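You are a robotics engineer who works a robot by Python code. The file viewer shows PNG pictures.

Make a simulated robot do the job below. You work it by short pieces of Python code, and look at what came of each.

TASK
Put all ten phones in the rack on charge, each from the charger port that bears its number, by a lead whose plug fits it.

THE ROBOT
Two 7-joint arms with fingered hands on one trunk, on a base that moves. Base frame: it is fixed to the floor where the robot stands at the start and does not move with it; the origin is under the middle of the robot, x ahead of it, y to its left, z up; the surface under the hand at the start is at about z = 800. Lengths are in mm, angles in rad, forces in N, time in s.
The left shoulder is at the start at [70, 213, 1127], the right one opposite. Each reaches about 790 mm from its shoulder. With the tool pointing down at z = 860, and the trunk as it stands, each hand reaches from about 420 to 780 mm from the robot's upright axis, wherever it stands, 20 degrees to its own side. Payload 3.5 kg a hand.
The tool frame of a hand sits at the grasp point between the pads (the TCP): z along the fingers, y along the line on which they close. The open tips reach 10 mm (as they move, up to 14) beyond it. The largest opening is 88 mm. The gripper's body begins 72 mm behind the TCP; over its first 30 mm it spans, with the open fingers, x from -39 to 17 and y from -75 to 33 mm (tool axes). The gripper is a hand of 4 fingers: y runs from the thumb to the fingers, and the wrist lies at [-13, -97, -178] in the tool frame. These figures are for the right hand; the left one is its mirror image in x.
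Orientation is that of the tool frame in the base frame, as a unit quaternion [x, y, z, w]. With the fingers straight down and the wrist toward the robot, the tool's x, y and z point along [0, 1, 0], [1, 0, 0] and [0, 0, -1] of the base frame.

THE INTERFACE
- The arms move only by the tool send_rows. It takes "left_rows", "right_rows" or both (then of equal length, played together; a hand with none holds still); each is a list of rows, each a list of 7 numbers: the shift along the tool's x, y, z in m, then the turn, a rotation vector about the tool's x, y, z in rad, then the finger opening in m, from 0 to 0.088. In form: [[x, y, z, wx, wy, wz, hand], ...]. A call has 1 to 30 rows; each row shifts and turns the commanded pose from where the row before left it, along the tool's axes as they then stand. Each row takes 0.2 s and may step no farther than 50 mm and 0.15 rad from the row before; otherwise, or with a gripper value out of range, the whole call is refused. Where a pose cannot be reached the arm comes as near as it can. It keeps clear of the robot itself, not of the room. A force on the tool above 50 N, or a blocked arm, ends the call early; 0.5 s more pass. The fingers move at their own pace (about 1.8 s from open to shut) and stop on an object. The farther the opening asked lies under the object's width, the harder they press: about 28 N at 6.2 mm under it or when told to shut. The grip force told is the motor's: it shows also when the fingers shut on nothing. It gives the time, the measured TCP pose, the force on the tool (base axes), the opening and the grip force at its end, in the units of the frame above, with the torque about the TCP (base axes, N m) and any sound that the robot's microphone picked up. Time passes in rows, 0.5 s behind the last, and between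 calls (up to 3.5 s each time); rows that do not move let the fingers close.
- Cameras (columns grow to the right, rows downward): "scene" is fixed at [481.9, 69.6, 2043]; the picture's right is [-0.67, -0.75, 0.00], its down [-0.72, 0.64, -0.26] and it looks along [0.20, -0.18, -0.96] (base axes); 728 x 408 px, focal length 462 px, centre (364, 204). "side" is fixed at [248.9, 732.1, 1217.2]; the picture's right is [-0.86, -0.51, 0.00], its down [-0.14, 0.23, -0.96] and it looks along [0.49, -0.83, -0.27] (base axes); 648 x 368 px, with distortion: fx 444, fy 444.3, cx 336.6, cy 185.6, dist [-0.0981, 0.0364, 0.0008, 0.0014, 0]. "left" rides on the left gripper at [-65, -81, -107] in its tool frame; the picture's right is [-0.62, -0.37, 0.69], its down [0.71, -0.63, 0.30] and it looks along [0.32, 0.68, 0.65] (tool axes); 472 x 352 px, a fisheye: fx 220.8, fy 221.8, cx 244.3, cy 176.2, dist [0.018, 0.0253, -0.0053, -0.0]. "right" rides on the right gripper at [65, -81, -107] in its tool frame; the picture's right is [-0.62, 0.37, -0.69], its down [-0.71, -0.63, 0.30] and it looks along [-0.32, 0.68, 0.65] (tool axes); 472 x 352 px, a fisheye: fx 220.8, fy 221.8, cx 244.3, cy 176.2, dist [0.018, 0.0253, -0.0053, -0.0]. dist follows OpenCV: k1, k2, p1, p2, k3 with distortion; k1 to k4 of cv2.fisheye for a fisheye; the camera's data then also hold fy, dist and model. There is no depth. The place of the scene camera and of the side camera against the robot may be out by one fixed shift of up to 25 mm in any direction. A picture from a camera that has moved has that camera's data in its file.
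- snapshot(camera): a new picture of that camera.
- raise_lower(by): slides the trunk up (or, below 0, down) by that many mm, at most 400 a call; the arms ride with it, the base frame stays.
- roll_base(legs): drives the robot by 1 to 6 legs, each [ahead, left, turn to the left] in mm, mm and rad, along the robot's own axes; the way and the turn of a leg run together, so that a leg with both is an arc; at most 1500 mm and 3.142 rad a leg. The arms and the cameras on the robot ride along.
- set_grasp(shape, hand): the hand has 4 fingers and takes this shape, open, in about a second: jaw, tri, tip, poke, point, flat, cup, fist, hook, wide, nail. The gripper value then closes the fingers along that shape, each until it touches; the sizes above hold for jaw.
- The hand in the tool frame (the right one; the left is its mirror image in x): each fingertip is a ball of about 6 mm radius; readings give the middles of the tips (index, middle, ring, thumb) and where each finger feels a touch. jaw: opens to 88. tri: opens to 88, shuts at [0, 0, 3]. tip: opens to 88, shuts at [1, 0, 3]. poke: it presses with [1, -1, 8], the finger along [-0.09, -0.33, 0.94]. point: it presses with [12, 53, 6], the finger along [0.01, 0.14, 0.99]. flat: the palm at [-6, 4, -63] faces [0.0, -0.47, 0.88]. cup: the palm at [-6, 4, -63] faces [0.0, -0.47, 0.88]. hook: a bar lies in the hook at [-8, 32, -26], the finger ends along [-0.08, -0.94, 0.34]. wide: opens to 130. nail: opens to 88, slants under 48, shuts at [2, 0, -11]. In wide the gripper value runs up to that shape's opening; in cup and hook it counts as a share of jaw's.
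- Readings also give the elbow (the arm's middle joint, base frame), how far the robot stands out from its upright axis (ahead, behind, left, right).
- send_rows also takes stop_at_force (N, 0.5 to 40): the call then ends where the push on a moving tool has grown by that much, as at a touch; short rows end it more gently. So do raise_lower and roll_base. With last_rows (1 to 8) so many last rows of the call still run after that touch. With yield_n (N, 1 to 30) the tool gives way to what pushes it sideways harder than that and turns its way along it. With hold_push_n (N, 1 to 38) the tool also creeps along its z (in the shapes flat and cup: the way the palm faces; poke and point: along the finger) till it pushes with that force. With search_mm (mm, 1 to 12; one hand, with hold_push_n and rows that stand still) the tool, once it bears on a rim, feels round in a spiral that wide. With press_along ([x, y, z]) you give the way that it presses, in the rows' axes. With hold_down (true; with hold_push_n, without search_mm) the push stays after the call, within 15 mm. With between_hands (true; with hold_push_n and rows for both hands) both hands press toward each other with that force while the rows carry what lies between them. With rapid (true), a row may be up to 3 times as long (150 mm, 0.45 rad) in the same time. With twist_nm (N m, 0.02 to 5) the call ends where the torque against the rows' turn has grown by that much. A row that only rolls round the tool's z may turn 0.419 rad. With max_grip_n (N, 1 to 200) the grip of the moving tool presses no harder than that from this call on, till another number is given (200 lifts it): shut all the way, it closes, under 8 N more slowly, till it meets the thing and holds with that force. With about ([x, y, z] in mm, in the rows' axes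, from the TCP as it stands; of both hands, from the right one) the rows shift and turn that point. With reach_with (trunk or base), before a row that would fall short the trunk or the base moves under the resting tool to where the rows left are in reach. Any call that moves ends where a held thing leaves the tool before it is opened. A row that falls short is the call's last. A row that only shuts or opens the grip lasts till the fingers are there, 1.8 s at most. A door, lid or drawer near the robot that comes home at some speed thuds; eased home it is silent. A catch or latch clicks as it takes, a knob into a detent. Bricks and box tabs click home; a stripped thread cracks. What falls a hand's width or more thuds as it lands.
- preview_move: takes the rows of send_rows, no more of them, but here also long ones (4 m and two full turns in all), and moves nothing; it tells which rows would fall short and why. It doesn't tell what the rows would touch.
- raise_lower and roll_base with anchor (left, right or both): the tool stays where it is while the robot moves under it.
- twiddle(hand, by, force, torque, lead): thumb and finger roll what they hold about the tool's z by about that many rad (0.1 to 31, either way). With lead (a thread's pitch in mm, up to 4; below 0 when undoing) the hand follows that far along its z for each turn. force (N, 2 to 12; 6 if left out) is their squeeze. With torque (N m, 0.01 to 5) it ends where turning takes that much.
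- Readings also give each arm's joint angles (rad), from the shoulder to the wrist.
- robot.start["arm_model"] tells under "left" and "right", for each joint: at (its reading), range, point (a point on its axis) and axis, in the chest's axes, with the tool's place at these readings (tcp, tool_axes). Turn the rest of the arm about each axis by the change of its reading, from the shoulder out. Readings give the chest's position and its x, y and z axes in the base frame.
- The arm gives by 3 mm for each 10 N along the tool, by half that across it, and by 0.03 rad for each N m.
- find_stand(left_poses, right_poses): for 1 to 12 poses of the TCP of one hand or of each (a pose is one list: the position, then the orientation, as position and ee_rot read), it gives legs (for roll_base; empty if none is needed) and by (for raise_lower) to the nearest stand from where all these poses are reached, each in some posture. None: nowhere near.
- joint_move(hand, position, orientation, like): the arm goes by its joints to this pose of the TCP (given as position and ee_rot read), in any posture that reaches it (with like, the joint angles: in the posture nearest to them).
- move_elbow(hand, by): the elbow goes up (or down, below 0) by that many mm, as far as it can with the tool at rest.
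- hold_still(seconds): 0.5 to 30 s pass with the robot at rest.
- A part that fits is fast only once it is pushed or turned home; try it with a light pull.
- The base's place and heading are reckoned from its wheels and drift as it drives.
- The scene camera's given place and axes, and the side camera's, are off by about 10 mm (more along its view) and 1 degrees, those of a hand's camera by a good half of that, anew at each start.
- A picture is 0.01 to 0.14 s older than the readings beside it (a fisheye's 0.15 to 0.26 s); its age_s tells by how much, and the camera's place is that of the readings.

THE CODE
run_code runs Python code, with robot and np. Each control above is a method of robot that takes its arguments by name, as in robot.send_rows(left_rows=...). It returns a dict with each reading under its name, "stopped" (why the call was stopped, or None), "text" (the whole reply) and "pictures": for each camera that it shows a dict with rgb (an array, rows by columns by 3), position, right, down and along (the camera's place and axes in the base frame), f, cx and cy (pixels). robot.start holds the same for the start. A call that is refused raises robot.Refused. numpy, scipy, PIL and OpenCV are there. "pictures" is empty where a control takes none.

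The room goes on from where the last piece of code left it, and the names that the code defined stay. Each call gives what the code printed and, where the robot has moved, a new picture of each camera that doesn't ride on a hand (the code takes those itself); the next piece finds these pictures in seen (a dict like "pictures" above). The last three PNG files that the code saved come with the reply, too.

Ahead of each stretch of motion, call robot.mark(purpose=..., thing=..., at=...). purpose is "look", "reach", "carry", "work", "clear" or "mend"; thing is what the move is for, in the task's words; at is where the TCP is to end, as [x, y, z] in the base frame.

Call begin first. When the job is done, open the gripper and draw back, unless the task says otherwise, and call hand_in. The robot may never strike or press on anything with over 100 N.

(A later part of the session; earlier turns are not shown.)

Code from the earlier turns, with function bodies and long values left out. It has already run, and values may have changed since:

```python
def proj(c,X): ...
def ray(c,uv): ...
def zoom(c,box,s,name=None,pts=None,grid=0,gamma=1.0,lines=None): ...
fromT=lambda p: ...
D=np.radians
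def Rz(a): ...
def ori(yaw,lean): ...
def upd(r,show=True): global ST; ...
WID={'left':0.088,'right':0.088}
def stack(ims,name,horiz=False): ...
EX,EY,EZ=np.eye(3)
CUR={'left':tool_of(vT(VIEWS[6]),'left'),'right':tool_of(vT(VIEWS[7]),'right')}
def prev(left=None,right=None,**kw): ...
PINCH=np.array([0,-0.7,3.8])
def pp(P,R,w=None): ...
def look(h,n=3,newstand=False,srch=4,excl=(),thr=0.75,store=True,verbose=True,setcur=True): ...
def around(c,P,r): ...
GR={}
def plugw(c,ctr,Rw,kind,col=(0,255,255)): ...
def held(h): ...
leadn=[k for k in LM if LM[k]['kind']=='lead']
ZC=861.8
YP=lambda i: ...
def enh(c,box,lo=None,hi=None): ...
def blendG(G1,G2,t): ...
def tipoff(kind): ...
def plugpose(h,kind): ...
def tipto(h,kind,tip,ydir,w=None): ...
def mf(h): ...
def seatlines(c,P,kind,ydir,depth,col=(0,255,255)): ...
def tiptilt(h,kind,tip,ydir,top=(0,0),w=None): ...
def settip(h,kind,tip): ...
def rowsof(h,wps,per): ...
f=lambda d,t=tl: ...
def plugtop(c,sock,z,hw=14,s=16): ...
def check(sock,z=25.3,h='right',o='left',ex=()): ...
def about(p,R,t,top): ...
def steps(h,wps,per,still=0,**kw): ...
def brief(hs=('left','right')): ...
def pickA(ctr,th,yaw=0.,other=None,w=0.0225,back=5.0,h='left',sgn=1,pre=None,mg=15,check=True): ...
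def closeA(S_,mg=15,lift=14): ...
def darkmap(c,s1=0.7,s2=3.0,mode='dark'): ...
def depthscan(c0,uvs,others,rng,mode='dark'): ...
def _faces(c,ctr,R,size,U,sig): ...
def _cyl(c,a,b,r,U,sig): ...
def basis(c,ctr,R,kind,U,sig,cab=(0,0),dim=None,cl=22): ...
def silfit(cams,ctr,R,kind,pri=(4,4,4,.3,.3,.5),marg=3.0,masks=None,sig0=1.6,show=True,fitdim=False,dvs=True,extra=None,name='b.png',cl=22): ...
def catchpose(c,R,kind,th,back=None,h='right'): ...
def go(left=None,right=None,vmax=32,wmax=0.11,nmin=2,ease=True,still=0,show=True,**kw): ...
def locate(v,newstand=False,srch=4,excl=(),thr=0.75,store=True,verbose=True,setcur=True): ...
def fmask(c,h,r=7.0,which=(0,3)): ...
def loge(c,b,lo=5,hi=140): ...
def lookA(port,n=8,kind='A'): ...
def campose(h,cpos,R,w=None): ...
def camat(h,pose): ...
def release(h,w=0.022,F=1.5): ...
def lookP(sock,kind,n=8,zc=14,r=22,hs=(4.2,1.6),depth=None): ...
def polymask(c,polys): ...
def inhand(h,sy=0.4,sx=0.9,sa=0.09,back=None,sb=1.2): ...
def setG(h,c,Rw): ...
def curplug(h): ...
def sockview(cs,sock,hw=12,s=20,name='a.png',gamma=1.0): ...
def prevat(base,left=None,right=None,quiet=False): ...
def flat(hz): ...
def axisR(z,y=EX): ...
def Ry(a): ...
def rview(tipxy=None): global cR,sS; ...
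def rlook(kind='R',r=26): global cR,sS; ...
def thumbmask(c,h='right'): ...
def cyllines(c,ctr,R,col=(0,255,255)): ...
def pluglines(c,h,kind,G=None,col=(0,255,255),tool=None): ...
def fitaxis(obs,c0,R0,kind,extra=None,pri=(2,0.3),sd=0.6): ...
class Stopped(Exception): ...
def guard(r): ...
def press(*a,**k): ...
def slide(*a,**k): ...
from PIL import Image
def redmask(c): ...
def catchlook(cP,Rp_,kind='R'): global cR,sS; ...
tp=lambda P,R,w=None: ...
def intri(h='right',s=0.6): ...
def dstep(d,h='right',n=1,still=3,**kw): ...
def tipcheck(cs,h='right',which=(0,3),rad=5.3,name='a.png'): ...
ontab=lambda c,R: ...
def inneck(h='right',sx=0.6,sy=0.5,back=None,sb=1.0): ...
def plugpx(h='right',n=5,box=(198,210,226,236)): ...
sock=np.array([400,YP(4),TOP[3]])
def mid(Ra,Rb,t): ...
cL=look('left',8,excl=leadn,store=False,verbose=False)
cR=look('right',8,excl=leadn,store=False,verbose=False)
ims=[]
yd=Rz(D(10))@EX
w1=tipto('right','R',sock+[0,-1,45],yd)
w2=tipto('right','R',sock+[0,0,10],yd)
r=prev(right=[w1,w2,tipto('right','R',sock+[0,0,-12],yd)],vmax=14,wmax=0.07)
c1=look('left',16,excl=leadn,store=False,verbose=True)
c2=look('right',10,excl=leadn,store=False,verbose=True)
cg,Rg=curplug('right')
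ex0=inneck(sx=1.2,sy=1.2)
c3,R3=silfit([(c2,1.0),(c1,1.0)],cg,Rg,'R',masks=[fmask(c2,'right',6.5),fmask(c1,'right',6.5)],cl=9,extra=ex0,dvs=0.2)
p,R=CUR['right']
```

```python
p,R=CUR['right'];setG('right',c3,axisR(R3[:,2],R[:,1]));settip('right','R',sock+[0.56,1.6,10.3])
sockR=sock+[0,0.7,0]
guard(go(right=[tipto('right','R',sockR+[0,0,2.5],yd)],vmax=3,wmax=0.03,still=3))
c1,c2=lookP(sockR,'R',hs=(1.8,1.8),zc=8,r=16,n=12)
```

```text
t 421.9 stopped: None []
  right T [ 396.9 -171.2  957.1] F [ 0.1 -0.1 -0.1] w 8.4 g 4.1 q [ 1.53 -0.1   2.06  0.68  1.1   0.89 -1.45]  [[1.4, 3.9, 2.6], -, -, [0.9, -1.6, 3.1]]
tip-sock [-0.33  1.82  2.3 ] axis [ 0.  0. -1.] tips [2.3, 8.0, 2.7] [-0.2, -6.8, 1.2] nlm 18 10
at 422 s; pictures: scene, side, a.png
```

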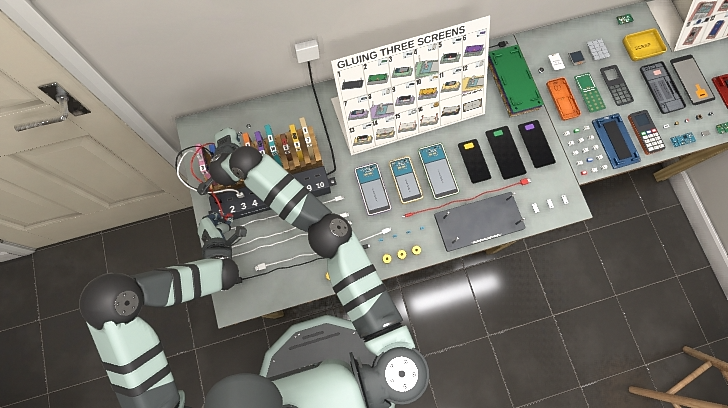

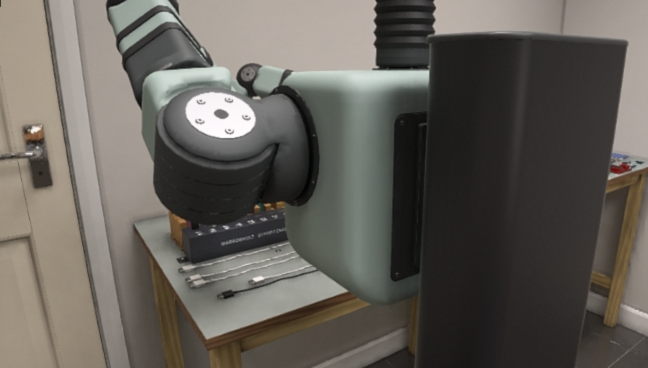

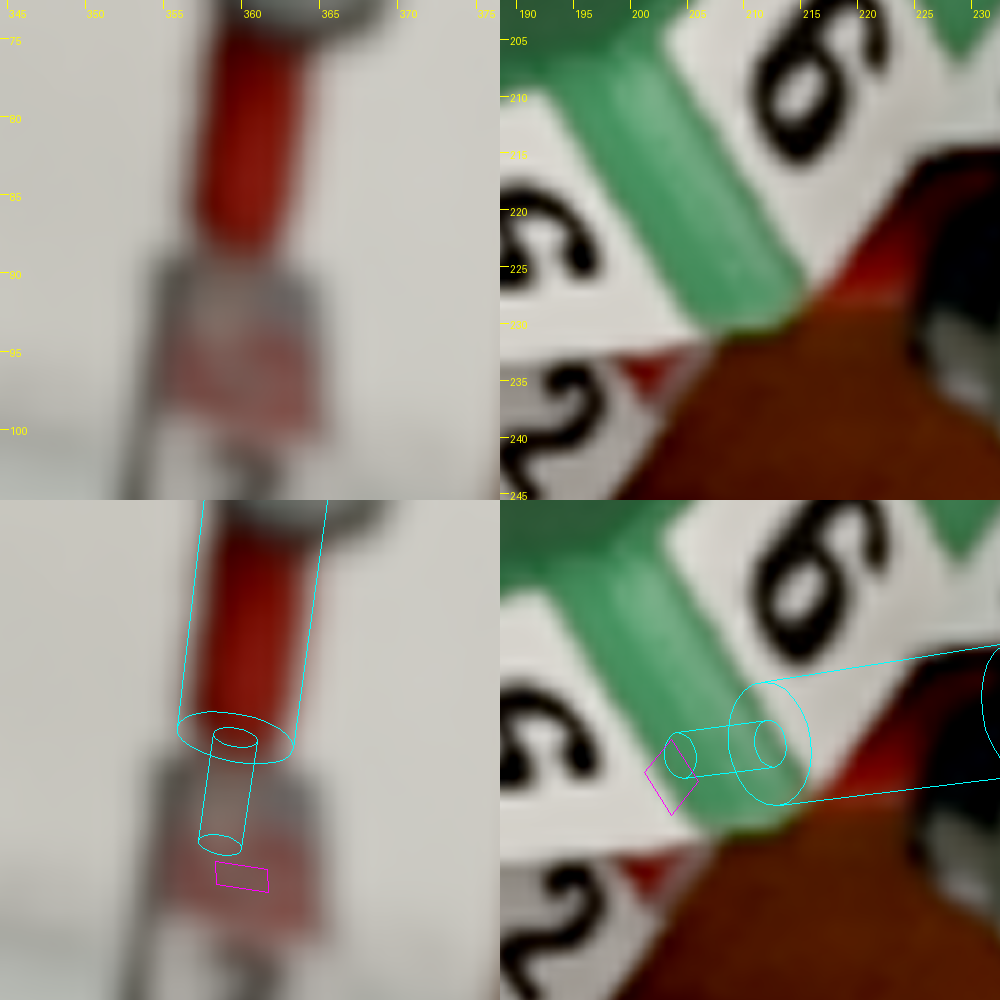

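```python
def tipL(c1,sock,kind='R',h='right'):
    "Y offset of the plug in the left picture, X and Z from the hand's model"
    cg,Rg=curplug(h);c_,R_=silfit([(c1,1.0)],cg,Rg,kind,masks=[fmask(c1,h,6.5)],cl=9,pri=(3,0.3,0.6,.02,.1,.02),dvs=0.02,show=False)
    t=c_+tipoff(kind)*R_[:,2];print('tipL-sock',t-sock,'axis',R_[:,2]);return t,R_
t,_=tipL(c1,sockR)
d=sockR-t;d[2]=-0.5;d[0]=0.3
r=dstep(d,still=3)
c1,c2=lookP(sockR,'R',hs=(1.8,1.8),zc=8,r=16,n=12);t,_=tipL(c1,sockR)
```

```text
ctr [ 399.65 -167.45  939.96] axis [ 0.   -0.02 -1.  ] width dir [0.99 0.17 0.  ] 
 q [0.13 0.   0.24] [-0.04 -1.35 -0.  ] sd [0.1  0.29 0.32] [1.14 0.83 1.15] dim [ 7.9  7.9 20. ] px [ 0. -0.] cost 79.2
tipL-sock [-0.26  1.53  2.06] axis [ 0.   -0.02 -1.  ]
t 422.8 stopped None [] cmd [ 0.3  -1.53 -0.5 ] read [-0.67 -1.79 -0.7 ] F [ 0.52  0.54 -0.02] g 3.7 right_touch: [[0.7, 3.7, 2.6], -, -, [-0.4, -2.3, 3.1]]
   tips [2.3, 8.0, 2.7] [-6.6, -3.0, -46.7] [-0.2, -6.8, 1.2] w  px [198.7  230.83]
tip-sock [-0.29 -0.34  1.45] axis [-0.    0.01 -1.  ] tips [2.3, 8.0, 2.7] [-0.2, -6.8, 1.2] nlm 18 9
ctr [ 399.72 -169.83  939.15] axis [ 0.  0. -1.] width dir [0.99 0.17 0.  ] 
 q [-0.07 -0.01  0.2 ] [-0.05 -0.27 -0.  ] sd [0.11 0.29 0.3 ] [1.14 0.98 1.15] dim [ 7.9  7.9 20. ] px [ 0. -0.] cost 80.7
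tipL-sock [-0.26 -0.5   1.25] axis [ 0.  0. -1.]
at 423 s; pictures: scene, side, a.png
```

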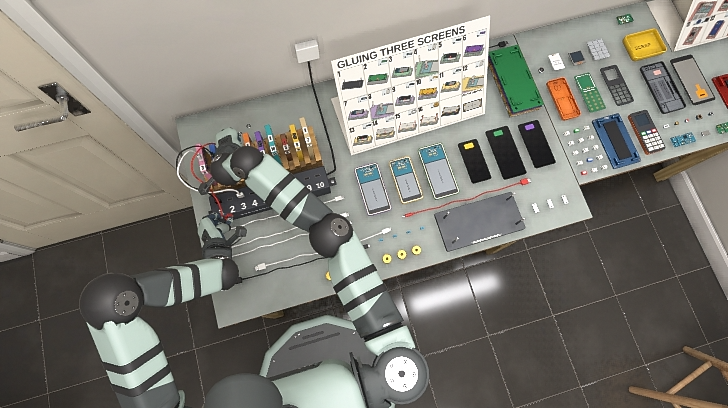

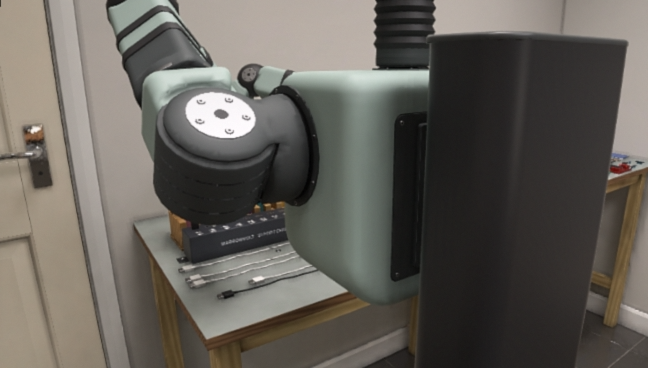

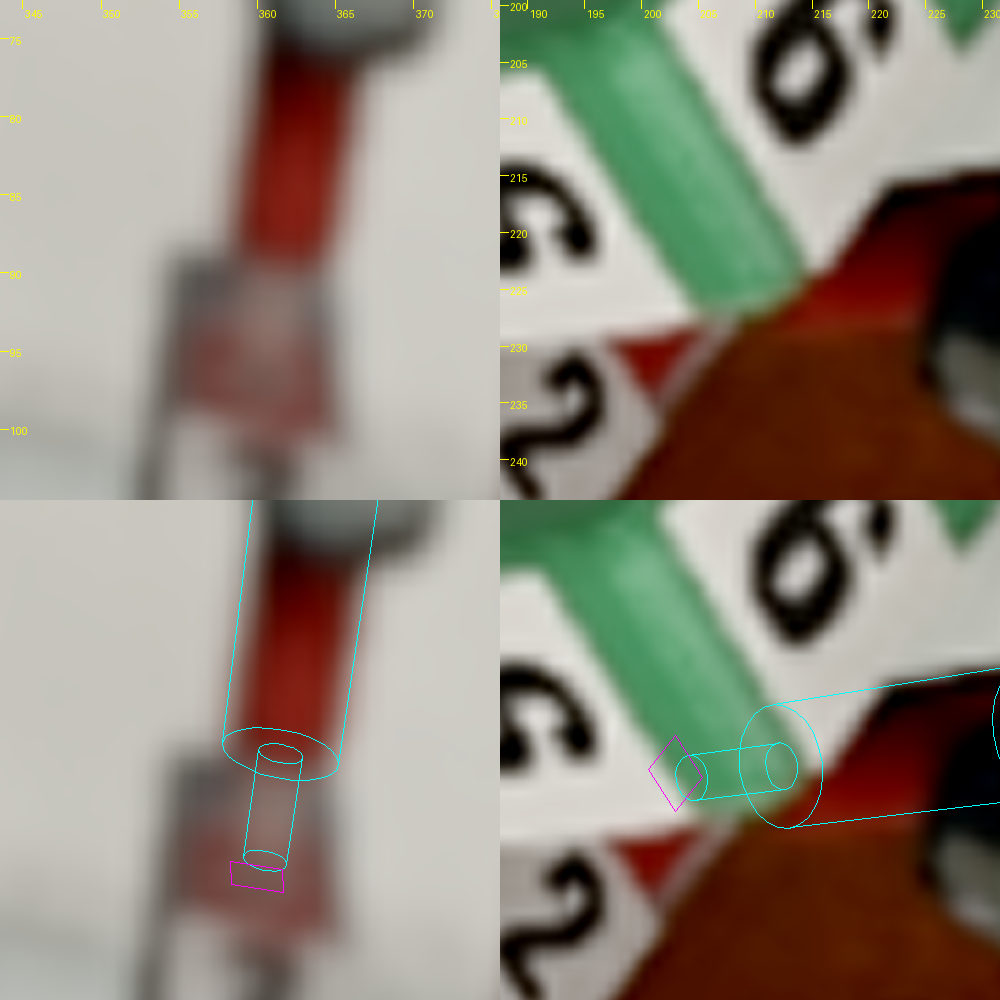

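```python
robot.mark(purpose='work',thing='red lead into phone 2',at=fromT(tipto('right','R',sockR+[0,0,-8],yd)[0]).tolist())
r=dstep([0.2,0.1,-6],n=5,still=2,stop_at_force=2.0)
c1,c2=lookP(sockR,'R',hs=(1.8,1.8),zc=8,r=16,n=12);t,_=tipL(c1,sockR)
```

```text
t 424.5 stopped stopped in row 6 (right hand): the force [] cmd [ 0.2  0.1 -6. ] read [ 1.12  0.67 -3.5 ] F [ 0.4   1.21 -0.4 ] g 3.4 right_touch: [[0.1, 3.0, 2.7], -, -, [-0.5, -2.0, 3.8]]
   tips [1.3, 7.3, 2.8] [-6.6, -3.0, -46.7] [0.1, -7.0, 2.2] w  px [202.68 230.52]
tip-sock [ 0.04 -0.6  -2.57] axis [-0.    0.01 -1.  ] tips [1.3, 7.3, 2.8] [0.1, -7.0, 2.2] nlm 18 9
ctr [ 400.   -170.22  934.48] axis [-0.01  0.08 -1.  ] width dir [ 0.99  0.17 -0.  ] 
 q [-0.19 -0.1   0.84] [ 0.04  4.16 -0.  ] sd [0.11 0.29 0.35] [1.14 0.94 1.15] dim [ 7.9  7.9 20. ] px [ 0. -0.] cost 67.2
tipL-sock [-0.26  0.49 -3.36] axis [-0.01  0.08 -1.  ]
at 425 s; pictures: scene, side, a.png
```

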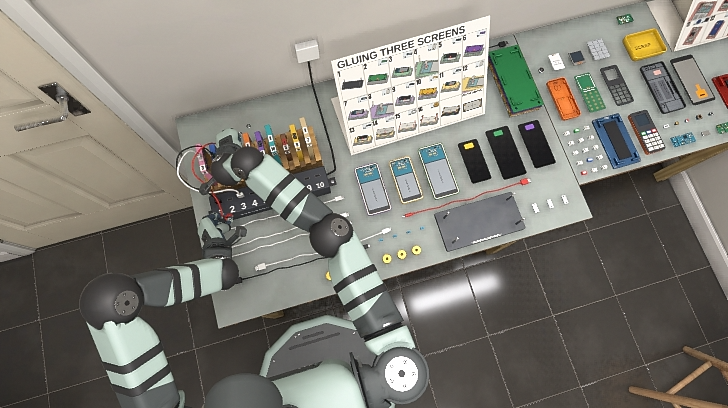

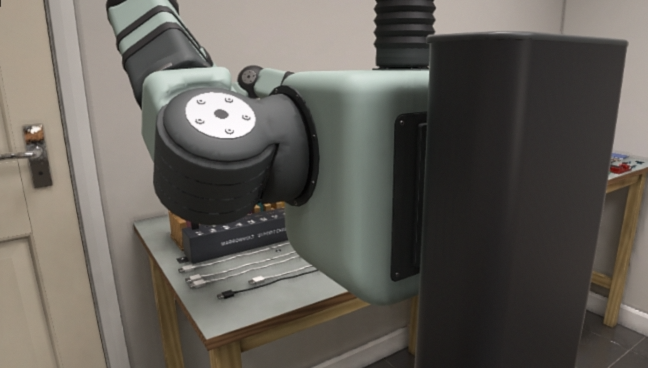

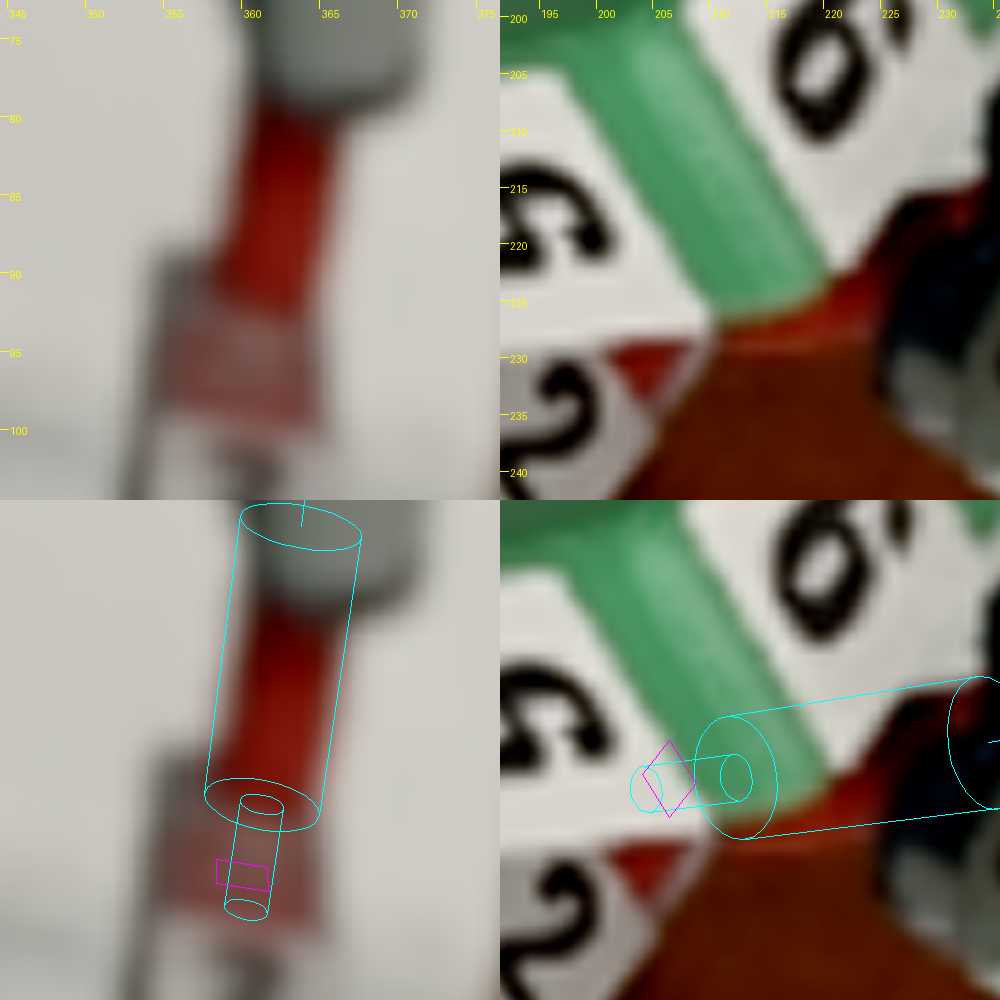

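```python
r=dstep([0,1.4,-2.5],n=2,still=2)
for k in range(4):
    F=mf('right')
    if 'snap' in r['text'] or F[2]>9.5: break
    r=dstep([0.25*F[0],0.35*F[1],-1.6],n=1,still=2,max_grip_n=4.5)
c1,c2=lookP(sockR,'R',hs=(1.8,1.8),zc=8,r=16,n=12);t,_=tipL(c1,sockR)
```

```text
t 425.5 stopped None [] cmd [ 0.   1.4 -2.5] read [ 0.84  2.1  -1.2 ] F [-0.42 -0.12  3.12] g 4.4 right_touch: [[0.4, 3.3, 4.2], -, -, [-0.2, -3.3, 4.3]]
   tips [1.3, 7.3, 2.8] [-6.6, -3.0, -46.7] [0.1, -7.0, 2.2] w  px [204.51 232.5 ]
t 426.2 stopped None [] cmd [-0.11 -0.04 -1.6 ] read [ 0.   -0.45 -0.4 ] F [-0.11 -0.    3.68] g 4.6 right_touch: [[-0.3, 3.9, 4.2], -, -, [0.0, -3.3, 3.7]]
   tips [1.3, 7.3, 2.8] [-6.5, -3.5, -47.7] [0.3, -6.9, 1.0] w  px [204.65 232.35]
t 426.9 stopped None [] cmd [-0.03 -0.   -1.6 ] read [-1.03  0.04  0.4 ] F [-0.02  0.65  5.4 ] g 5.0 right_touch: [[0.7, 4.2, 4.5], -, -, [0.4, -2.8, 4.6]]
   tips [1.3, 7.3, 2.8] [-6.5, -3.5, -47.7] [0.3, -6.9, 1.0] w  px [206.26 232.49]
t 427.6 stopped None [] cmd [-0.01  0.23 -1.6 ] read [-0.09  0.18 -0.3 ] F [-0.23  0.46  5.65] g 4.4 right_touch: [[1.3, 3.9, 4.2], -, -, [0.1, -4.0, 3.8]]
   tips [1.3, 7.3, 2.8] [-6.5, -3.5, -47.7] [0.3, -6.9, 1.0] w  px [207.42 232.63]
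t 428.3 stopped None [] cmd [-0.06  0.16 -1.6 ] read [-0.05  1.65 -1.8 ] F [-0.16  0.69  7.04] g 4.4 right_touch: [[-0.2, 3.7, 4.2], -, -, [-0.3, -2.6, 3.9]]
   tips [1.3, 7.3, 2.8] [-6.5, -3.5, -47.7] [-0.6, -6.0, 1.7] w  px [209.65 233.02]
tip-sock [ 1.17  1.23 -8.7 ] axis [ 0.    0.01 -1.  ] tips [1.3, 7.3, 2.8] [-0.6, -6.0, 1.7] nlm 18 2
ctr [ 401.26 -170.02  927.99] axis [ 0.02 -0.16 -0.99] width dir [ 0.99  0.17 -0.  ] 
 q [-1.79 -0.18  1.19] [ 0.43 -9.45  0.03] sd [0.13 0.29 0.38] [1.13 0.88 1.15] dim [ 7.9  7.9 20. ] px [ 0. -0.] cost 78.7
tipL-sock [ 1.68 -3.49 -9.68] axis [ 0.02 -0.16 -0.99]
at 428 s; pictures: scene, side, a.png
```

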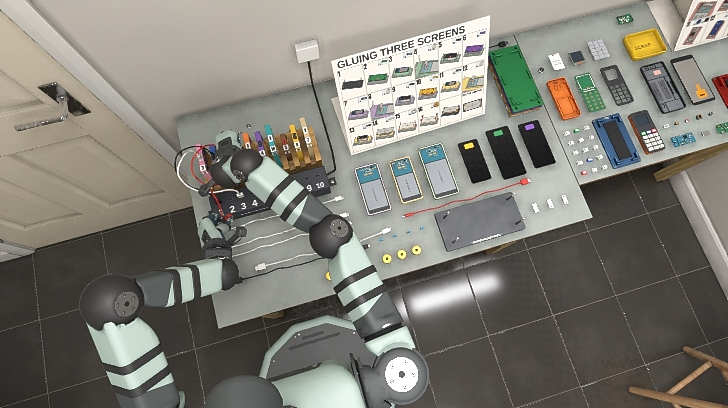

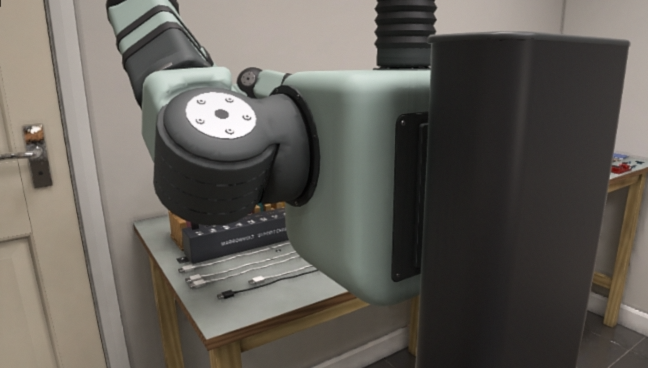

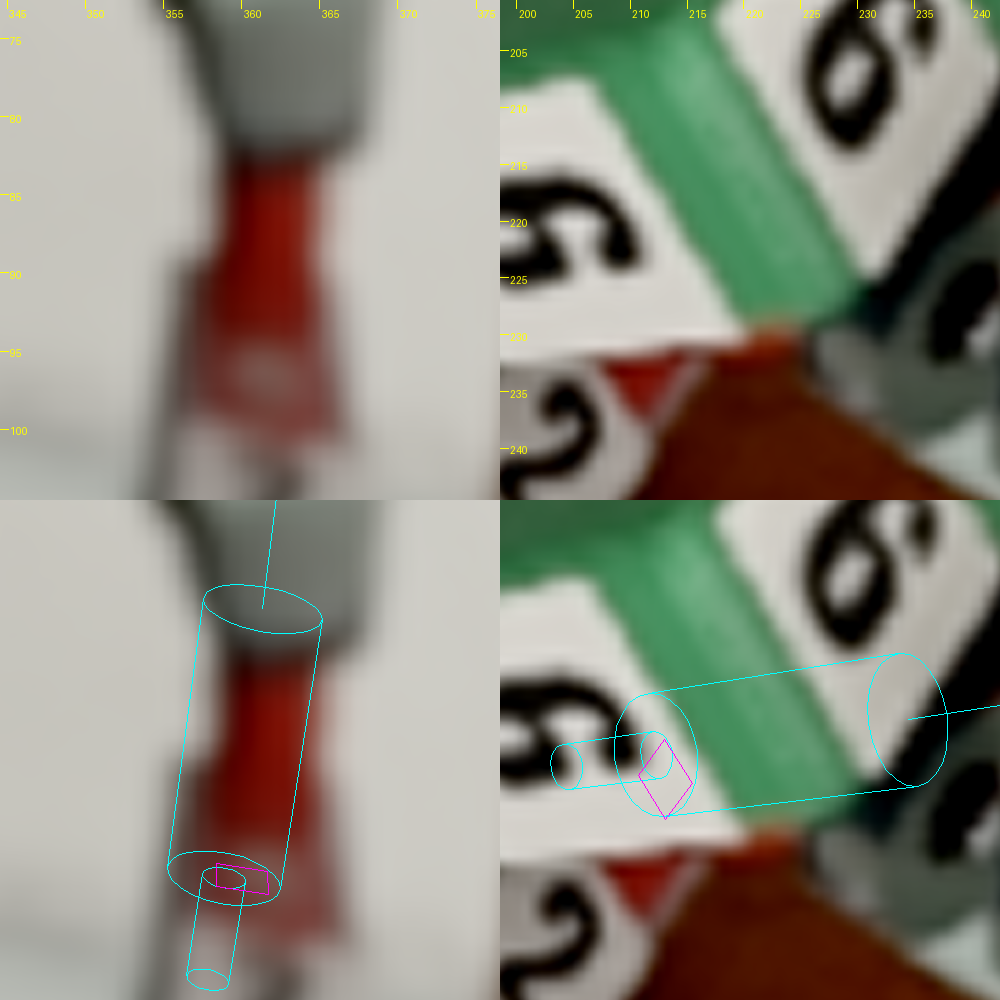

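```python
r=dstep([-0.4,-2.6,-1.0],n=2,still=2)
if 'snap' not in r['text']:
    c1=look('left',10,excl=leadn,store=False,verbose=False);b=around(c1,sock+[0,0,8],16);zoom(loge(c1,b,14,250),b,15,'a.png',gamma=1.3,grid=5,lines=seatlines(c1,sock+[0,-1,0],'R',EX,8))
```

```text
t 429.3 stopped None [] cmd [-0.4 -2.6 -1. ] read [-0.53 -3.18 -1.  ] F [-0.38  0.84  8.78] g 5.0 right_touch: [[1.4, 3.6, 3.9], -, -, [-0.3, -2.4, 3.9]]
   tips [1.3, 7.3, 2.8] [-6.5, -3.5, -47.7] [-0.6, -6.0, 1.7] w  px [207.75 231.59]
at 429 s; pictures: scene, side, a.png
```

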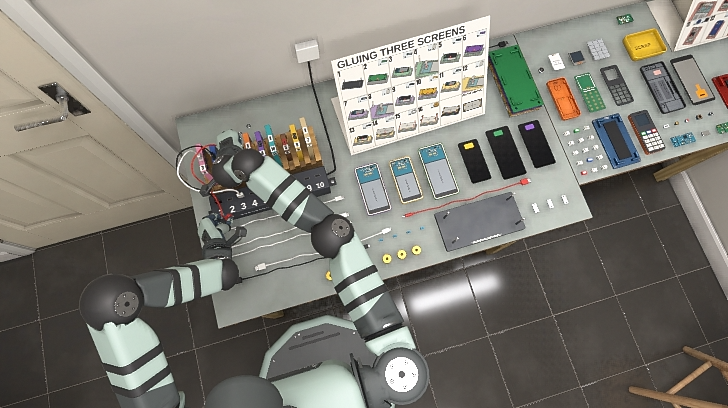

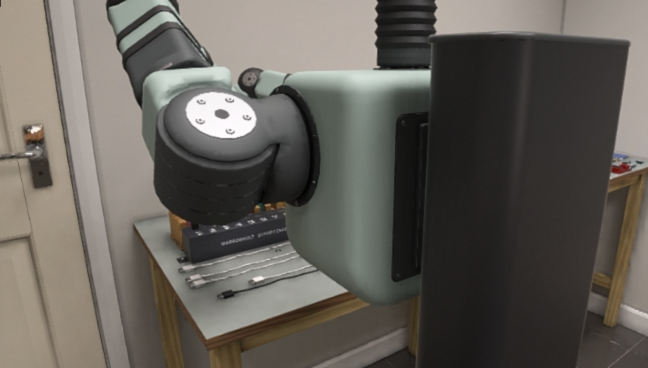

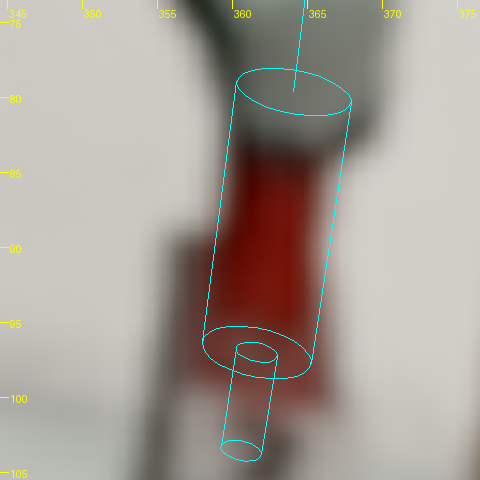

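```python
r=dstep([0,-1.3,-1.2],n=1,still=2,max_grip_n=5)
if 'snap' not in r['text'] and mf('right')[2]<11.5: r=dstep([0,0,-1.4],n=1,still=2)
c1=look('left',10,excl=leadn,store=False,verbose=False);b=around(c1,sock+[0,0,8],16);stack([zoom(loge(c1,b,14,250),b,15,gamma=1.3,grid=5),zoom(loge(c1,b,14,250),b,15,gamma=1.3,grid=5,lines=seatlines(c1,sock+[0,-1.5,0],'R',EX,8))],'a.png',True)
```

```text
t 430.3 stopped None [] cmd [ 0.  -1.3 -1.2] read [ 0.14 -0.94 -1.3 ] F [0.31 0.73 9.88] g 2.5 right_touch: [[-0.3, 5.5, 5.6], -, -, [0.2, -4.2, 4.7]]
   tips [1.3, 7.3, 2.8] [-6.5, -3.5, -47.7] [0.2, -7.5, 2.3] w  px [207.86 231.48]
t 431.4 stopped None ['heard: snap'] cmd [ 0.   0.  -1.4] read [ 0.27  0.13 -3.3 ] F [-0.19  0.35  7.94] g 4.9 right_touch: [[0.9, 5.0, 4.9], -, -, [-0.1, -2.8, 5.1]]
   tips [1.4, 8.3, 2.4] [-6.5, -3.5, -47.7] [-0.2, -5.7, 2.4] w  px [210.38 229.96]
at 431 s; pictures: scene, side, a.png
```

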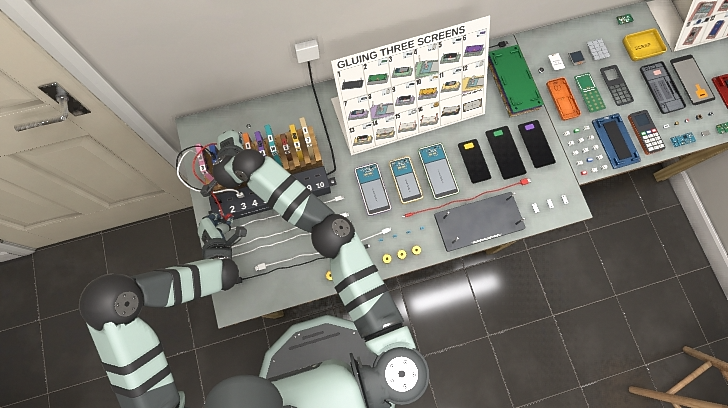

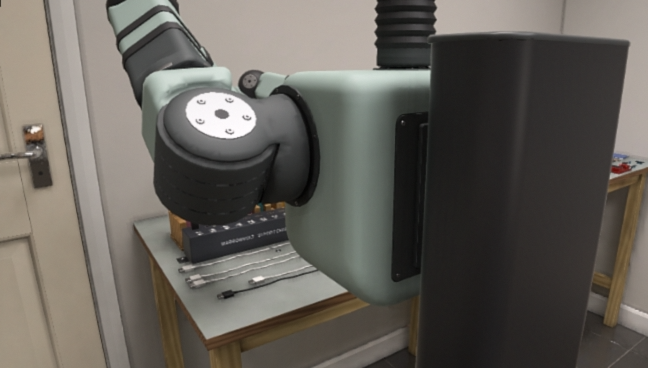

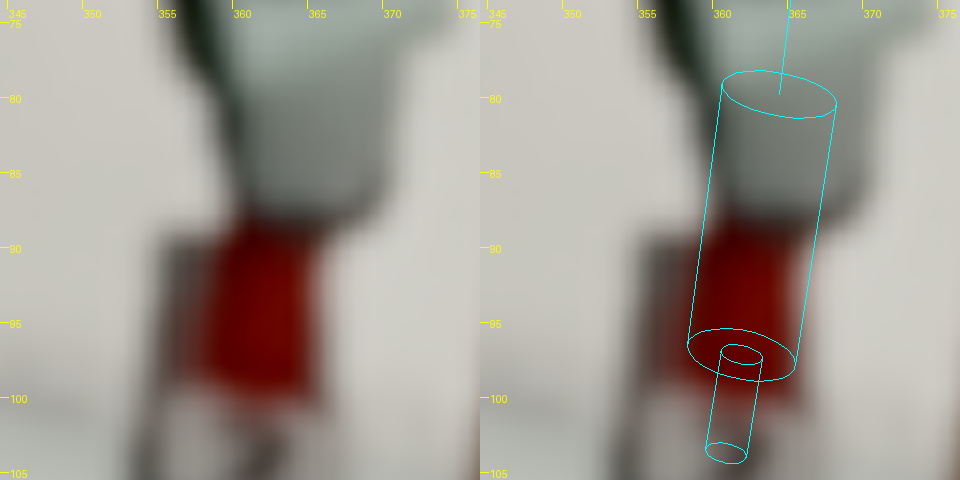

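```python
p,R=CUR['right']
Robs=campose('right',[190,-265,1035],ori(D(35),D(10)),0.024);print(Robs[0])
wp=[(p+[0,0,3.0],R,0.012),(p+[0,-1,10],R,0.022),(p+[0,-4,55],R,0.024),(p+[-45,-45,75],mid(R,Robs[1],0.4),0.024),(Robs[0]+[-5,-5,45],mid(R,Robs[1],0.85),0.024),Robs]
robot.mark(purpose='clear',thing='red lead in phone 2',at=fromT(Robs[0]).tolist())
r=prev(right=wp,vmax=22)
if 'every row' in r['text']:
    r=robot.send_rows(right_rows=[[*map(float,R.T@np.array([0,0,0.003])),0,0,0,0.012],[0,0,0,0,0,0,0.022],[0,0,0,0,0,0,0.022]]);upd(r,False);WID['right']=0.022;CUR['right']=(p+[0,0,3],R);brief(['right'])
    go(right=wp[1:],vmax=22,still=1)
    cL=look('left',6,excl=leadn,store=False);cR=look('right',6,excl=leadn,store=False)
    stack([Image.fromarray(np.clip(c['rgb'],0,255).astype(np.uint8)).resize((708,528),Image.BICUBIC) for c in (cL,cR)],'a.png',True)
```

```text
[ 280.19 -255.58  921.99]
14 ['every row is in reach']
t 433.1 stopped: None []
  right T [ 397.5 -175.2  943.5] F [ 0.2  0.1 -0.1] w 24.5 g 0.1 q [ 1.5  -0.07  2.03  0.73  1.08  0.88 -1.43] 
t 437.1 stopped: None []
  right T [ 277.6 -259.2  922.6] F [ 0.3 -0.8 -0.8] w 25.9 g 0.1 q [ 1.45  0.61  1.88  1.57  1.14  0.16 -1.25] 
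left n 20 inl 20 med 0.18 dv [ 0.95  2.59 -2.01] [-0.85  0.63  1.25] sd [0.3  0.31 0.28]
  pinch at [ 247.71 -105.23  902.74] was [ 247.18 -104.32  903.11] dR [ 0.89  0.24 -0.24]
right n 21 inl 21 med 0.19 dv [ 1.13  3.23 -2.25] [-0.18 -1.12  0.49] sd [0.27 0.32 0.27]
  pinch at [ 277.85 -256.37  917.02] was [ 279.23 -255.44  918.25] dR [ 0.97  1.43 -4.16]
at 437 s; pictures: scene, side, a.png
```

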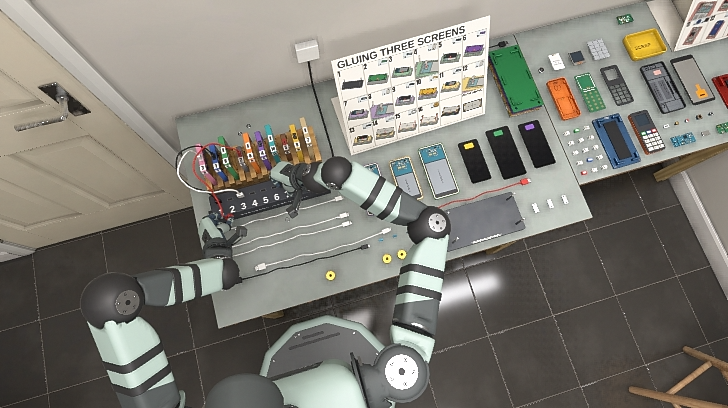

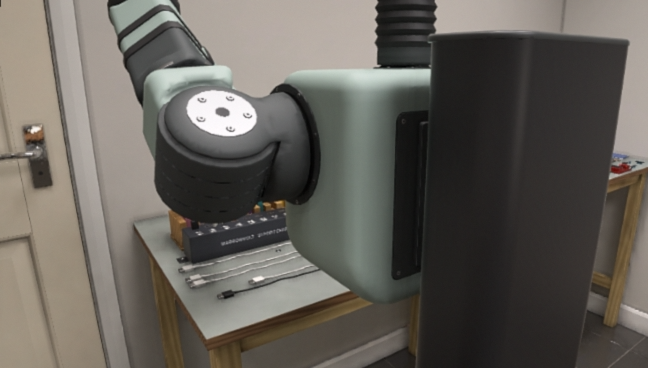

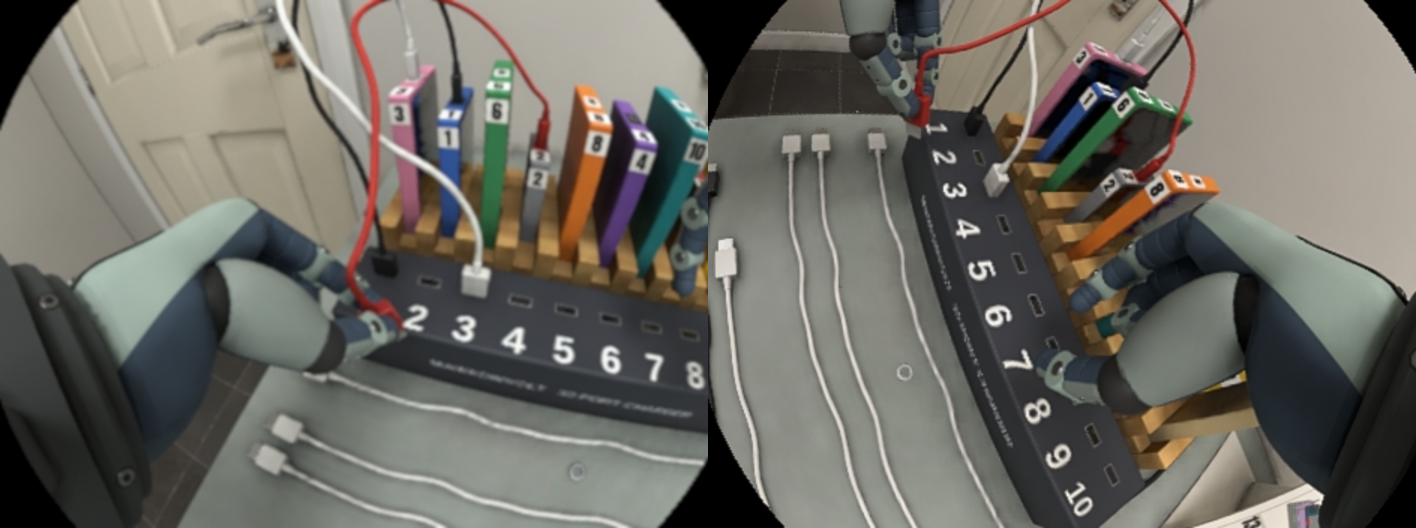

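```python
cg,Rg=curplug('left');ims=[]
for c,r_ in((cL,26),(cR,26)):
    b=around(c,cg,r_);ims.append(stack([zoom(enh(c,b),b,240/r_,grid=5),zoom(enh(c,b),b,240/r_,lines=plugw(c,cg,Rg,'A'))],None))
stack(ims,'a.png',True)
c3,R3=silfit([(cL,1.0),(cR,1.0)],cg,Rg,'A',masks=[fmask(cL,'left',6.5),fmask(cR,'left',6.5)],cl=9,dvs=0.3)
p,R=CUR['left'];print('tool',R.T@(c3-p),R.T@R3)
def tracecord(cA,ptsA,cB,ptsB):
    ptsB=np.array(ptsB,float);dense=np.concatenate([np.linspace(a,b,30) for a,b in zip(ptsB[:-1],ptsB[1:])]);out=[]
    for uv in ptsA:
        d=ray(cA,uv)[0];ts=np.arange(60,400,0.5);P=cA['position']+ts[:,None]*d;q=proj(cB,P);e=np.linalg.norm(q[:,None]-dense[None],axis=2).min(1);i=e.argmin();out.append(P[i]);print(uv,P[i].round(0),e[i].round(1))
    return np.array(out)
k=1.5
WLp=np.array([(478,262),(476,225),(458,193),(425,168),(385,143),(345,108),(310,68),(285,25)])/k
WRp=(np.array([(1000,163),(1018,140),(1030,110),(1035,70),(1034,30),(1032,0)])-[708,0])/k
wc=tracecord(cL,WLp,cR,WRp)
KL=np.array([(380,248),(372,200),(355,165),(325,120),(303,70)])/k;KR=(np.array([(977,108),(992,85),(1010,58),(1028,30),(1036,5)])-[708,0])/k
kc=tracecord(cL,KL,cR,KR)
```

```text
ctr [ 252.02 -103.39  899.69] axis [ 0.36 -0.73 -0.58] width dir [ 0.27  0.68 -0.68] 
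 q [-3.5  -1.63  0.35] [38.73  1.62 48.99] sd [0.46 0.24 0.56] [1.02 0.66 0.7 ] dim [ 7.2 15.1 19.2] px [-0.   -0.39 -0.43  0.26] cost 280.0
tool [0.51 3.65 7.28] [[ 0.72  0.65 -0.25]
 [-0.69  0.67 -0.26]
 [-0.01  0.36  0.93]]
[318.67 174.67] [ 302. -141.  895.] 0.3
[317.33 150.  ] [ 305. -138.  918.] 0.1
[305.33 128.67] [ 306. -128.  936.] 0.2
[283.33 112.  ] [ 310. -111.  945.] 0.1
[256.67  95.33] [309. -92. 958.] 0.3
[230.  72.] [301. -79. 979.] 2.6
[206.67  45.33] [318. -54. 995.] 25.0
[190.    16.67] [ 320.  -45. 1019.] 49.1
[253.33 165.33] [305. -81. 888.] 0.0
[248.   133.33] [309. -79. 921.] 0.1
[236.67 110.  ] [317. -69. 939.] 0.2
[216.67  80.  ] [322. -53. 964.] 0.2
[202.    46.67] [334. -39. 991.] 25.6
at 437 s; pictures: a.png, b.png
```

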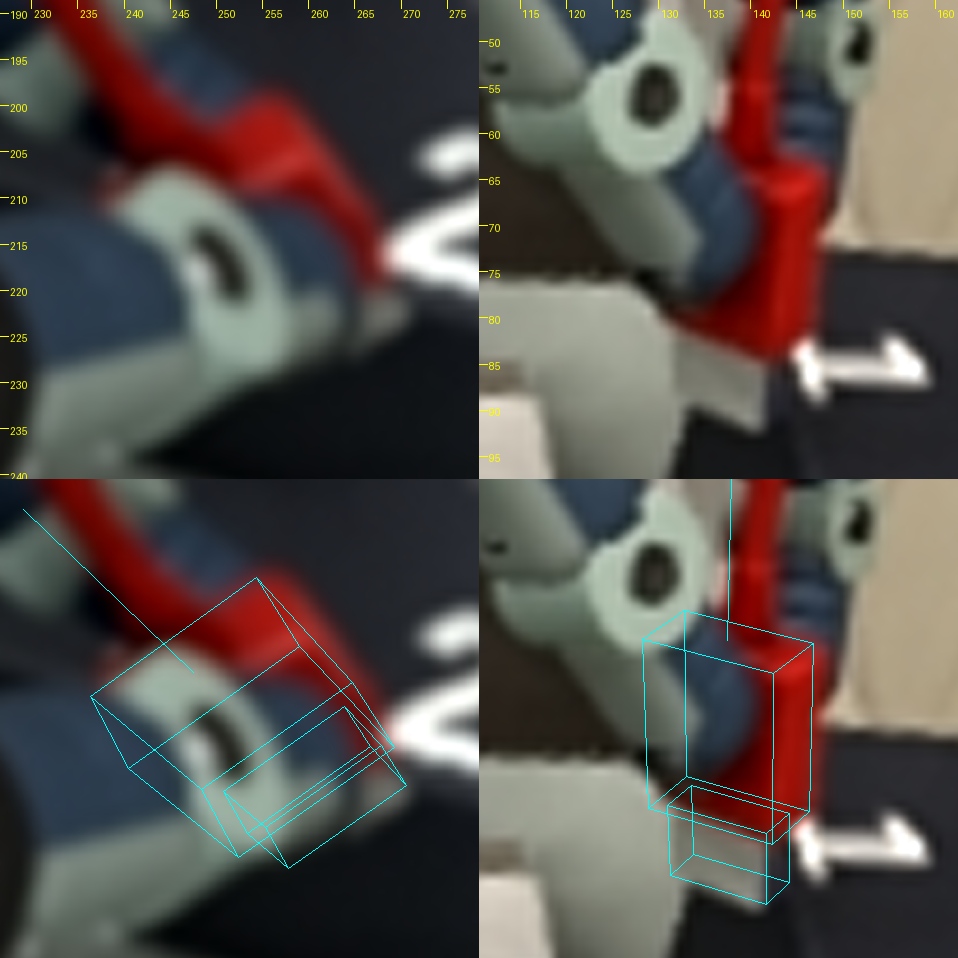

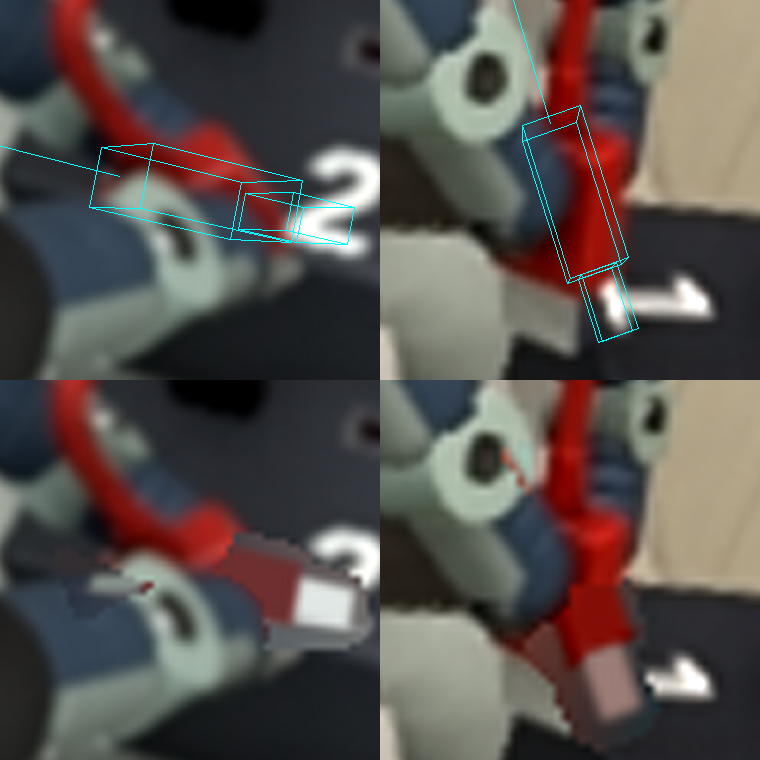

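```python
port=np.array([308,YP(2),ZC]);print(GR['left'])
wA=tipto('left','A',[277,-112,ZC+5],EY);print(wA[1][:,1],wA[1][:,2])
if wA[1][0,1]<0: print('flip')
pl,Rl=CUR['left']
Pp=wA[0]+wA[1]@PINCH
up=ori(0,D(-1))
r=prev(left=[wA,pp(Pp+[0,0,-5],wA[1]),pp(Pp+[0,0,-5],up),pp([308,YP(2),ZC+28],up),pp([308,YP(2),ZC+10],up)],vmax=20)
```

```text
(array([1.8 , 0.1 , 6.45]), array([[-0.03,  0.94,  0.34],
       [-1.  , -0.04,  0.  ],
       [ 0.01, -0.34,  0.94]]))
[ 1.   -0.04 -0.  ] [-0.01 -0.34 -0.94]
16 ['every row is in reach']
at 437 s; pictures: scene, side
```

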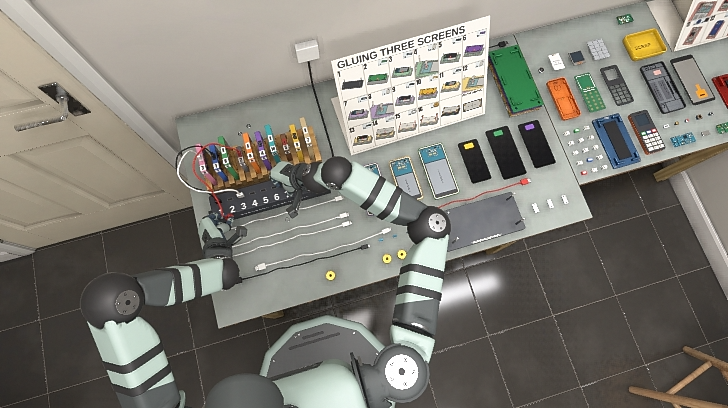

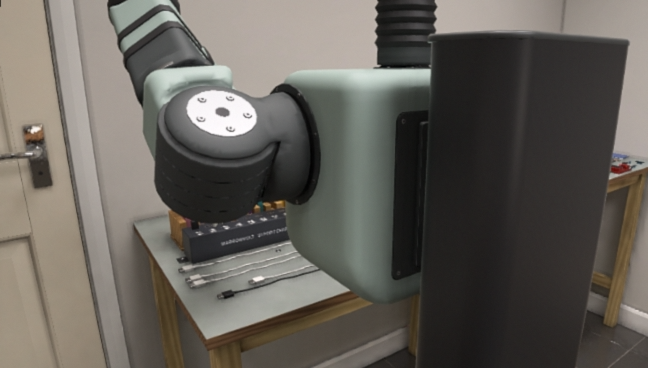

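```python
robot.mark(purpose='carry',thing='red lead to port 2',at=fromT(port+[0,0,16]).tolist())
guard(go(left=[wA],vmax=16,wmax=0.1))
r=dstep([0,0,-9],h='left',n=4,still=0,stop_at_force=2.5)
print(plugpose('left','A')[0])
c1,c2=lookA(np.array([277,-112,ZC]))
```

```text
t 439.9 stopped: None []
  left T [ 277.  -115.1  891.6] F [ 0.4 -1.2  0.4] w 3.9 g 17.9 q [ 2.21  0.26  0.47  1.84  0.18  0.22 -0.03]  [[-1.8, 4.8, 3.0], -, -, [-0.8, -2.8, 2.3]]
t 441.1 stopped stopped in row 4 (left hand): the force  [] cmd [ 0.  0. -9.] read [-0.49  0.98 -3.4 ] F [-0.23  0.67  1.4 ] g 18.1 left_touch: [[-0.7, 5.0, 3.2], -, -, [-1.2, -3.5, 1.9]]
   tips [-2.0, 6.8, 2.7] [7.6, -1.7, -50.1] [0.0, -7.0, 2.3] w  px 
[ 277.  -112.   863.4]
tip-port [-0.24  0.38  0.89] tips [-2.0, 6.8, 2.7] [0.0, -7.0, 2.3]
at 441 s; pictures: scene, side, a.png
```

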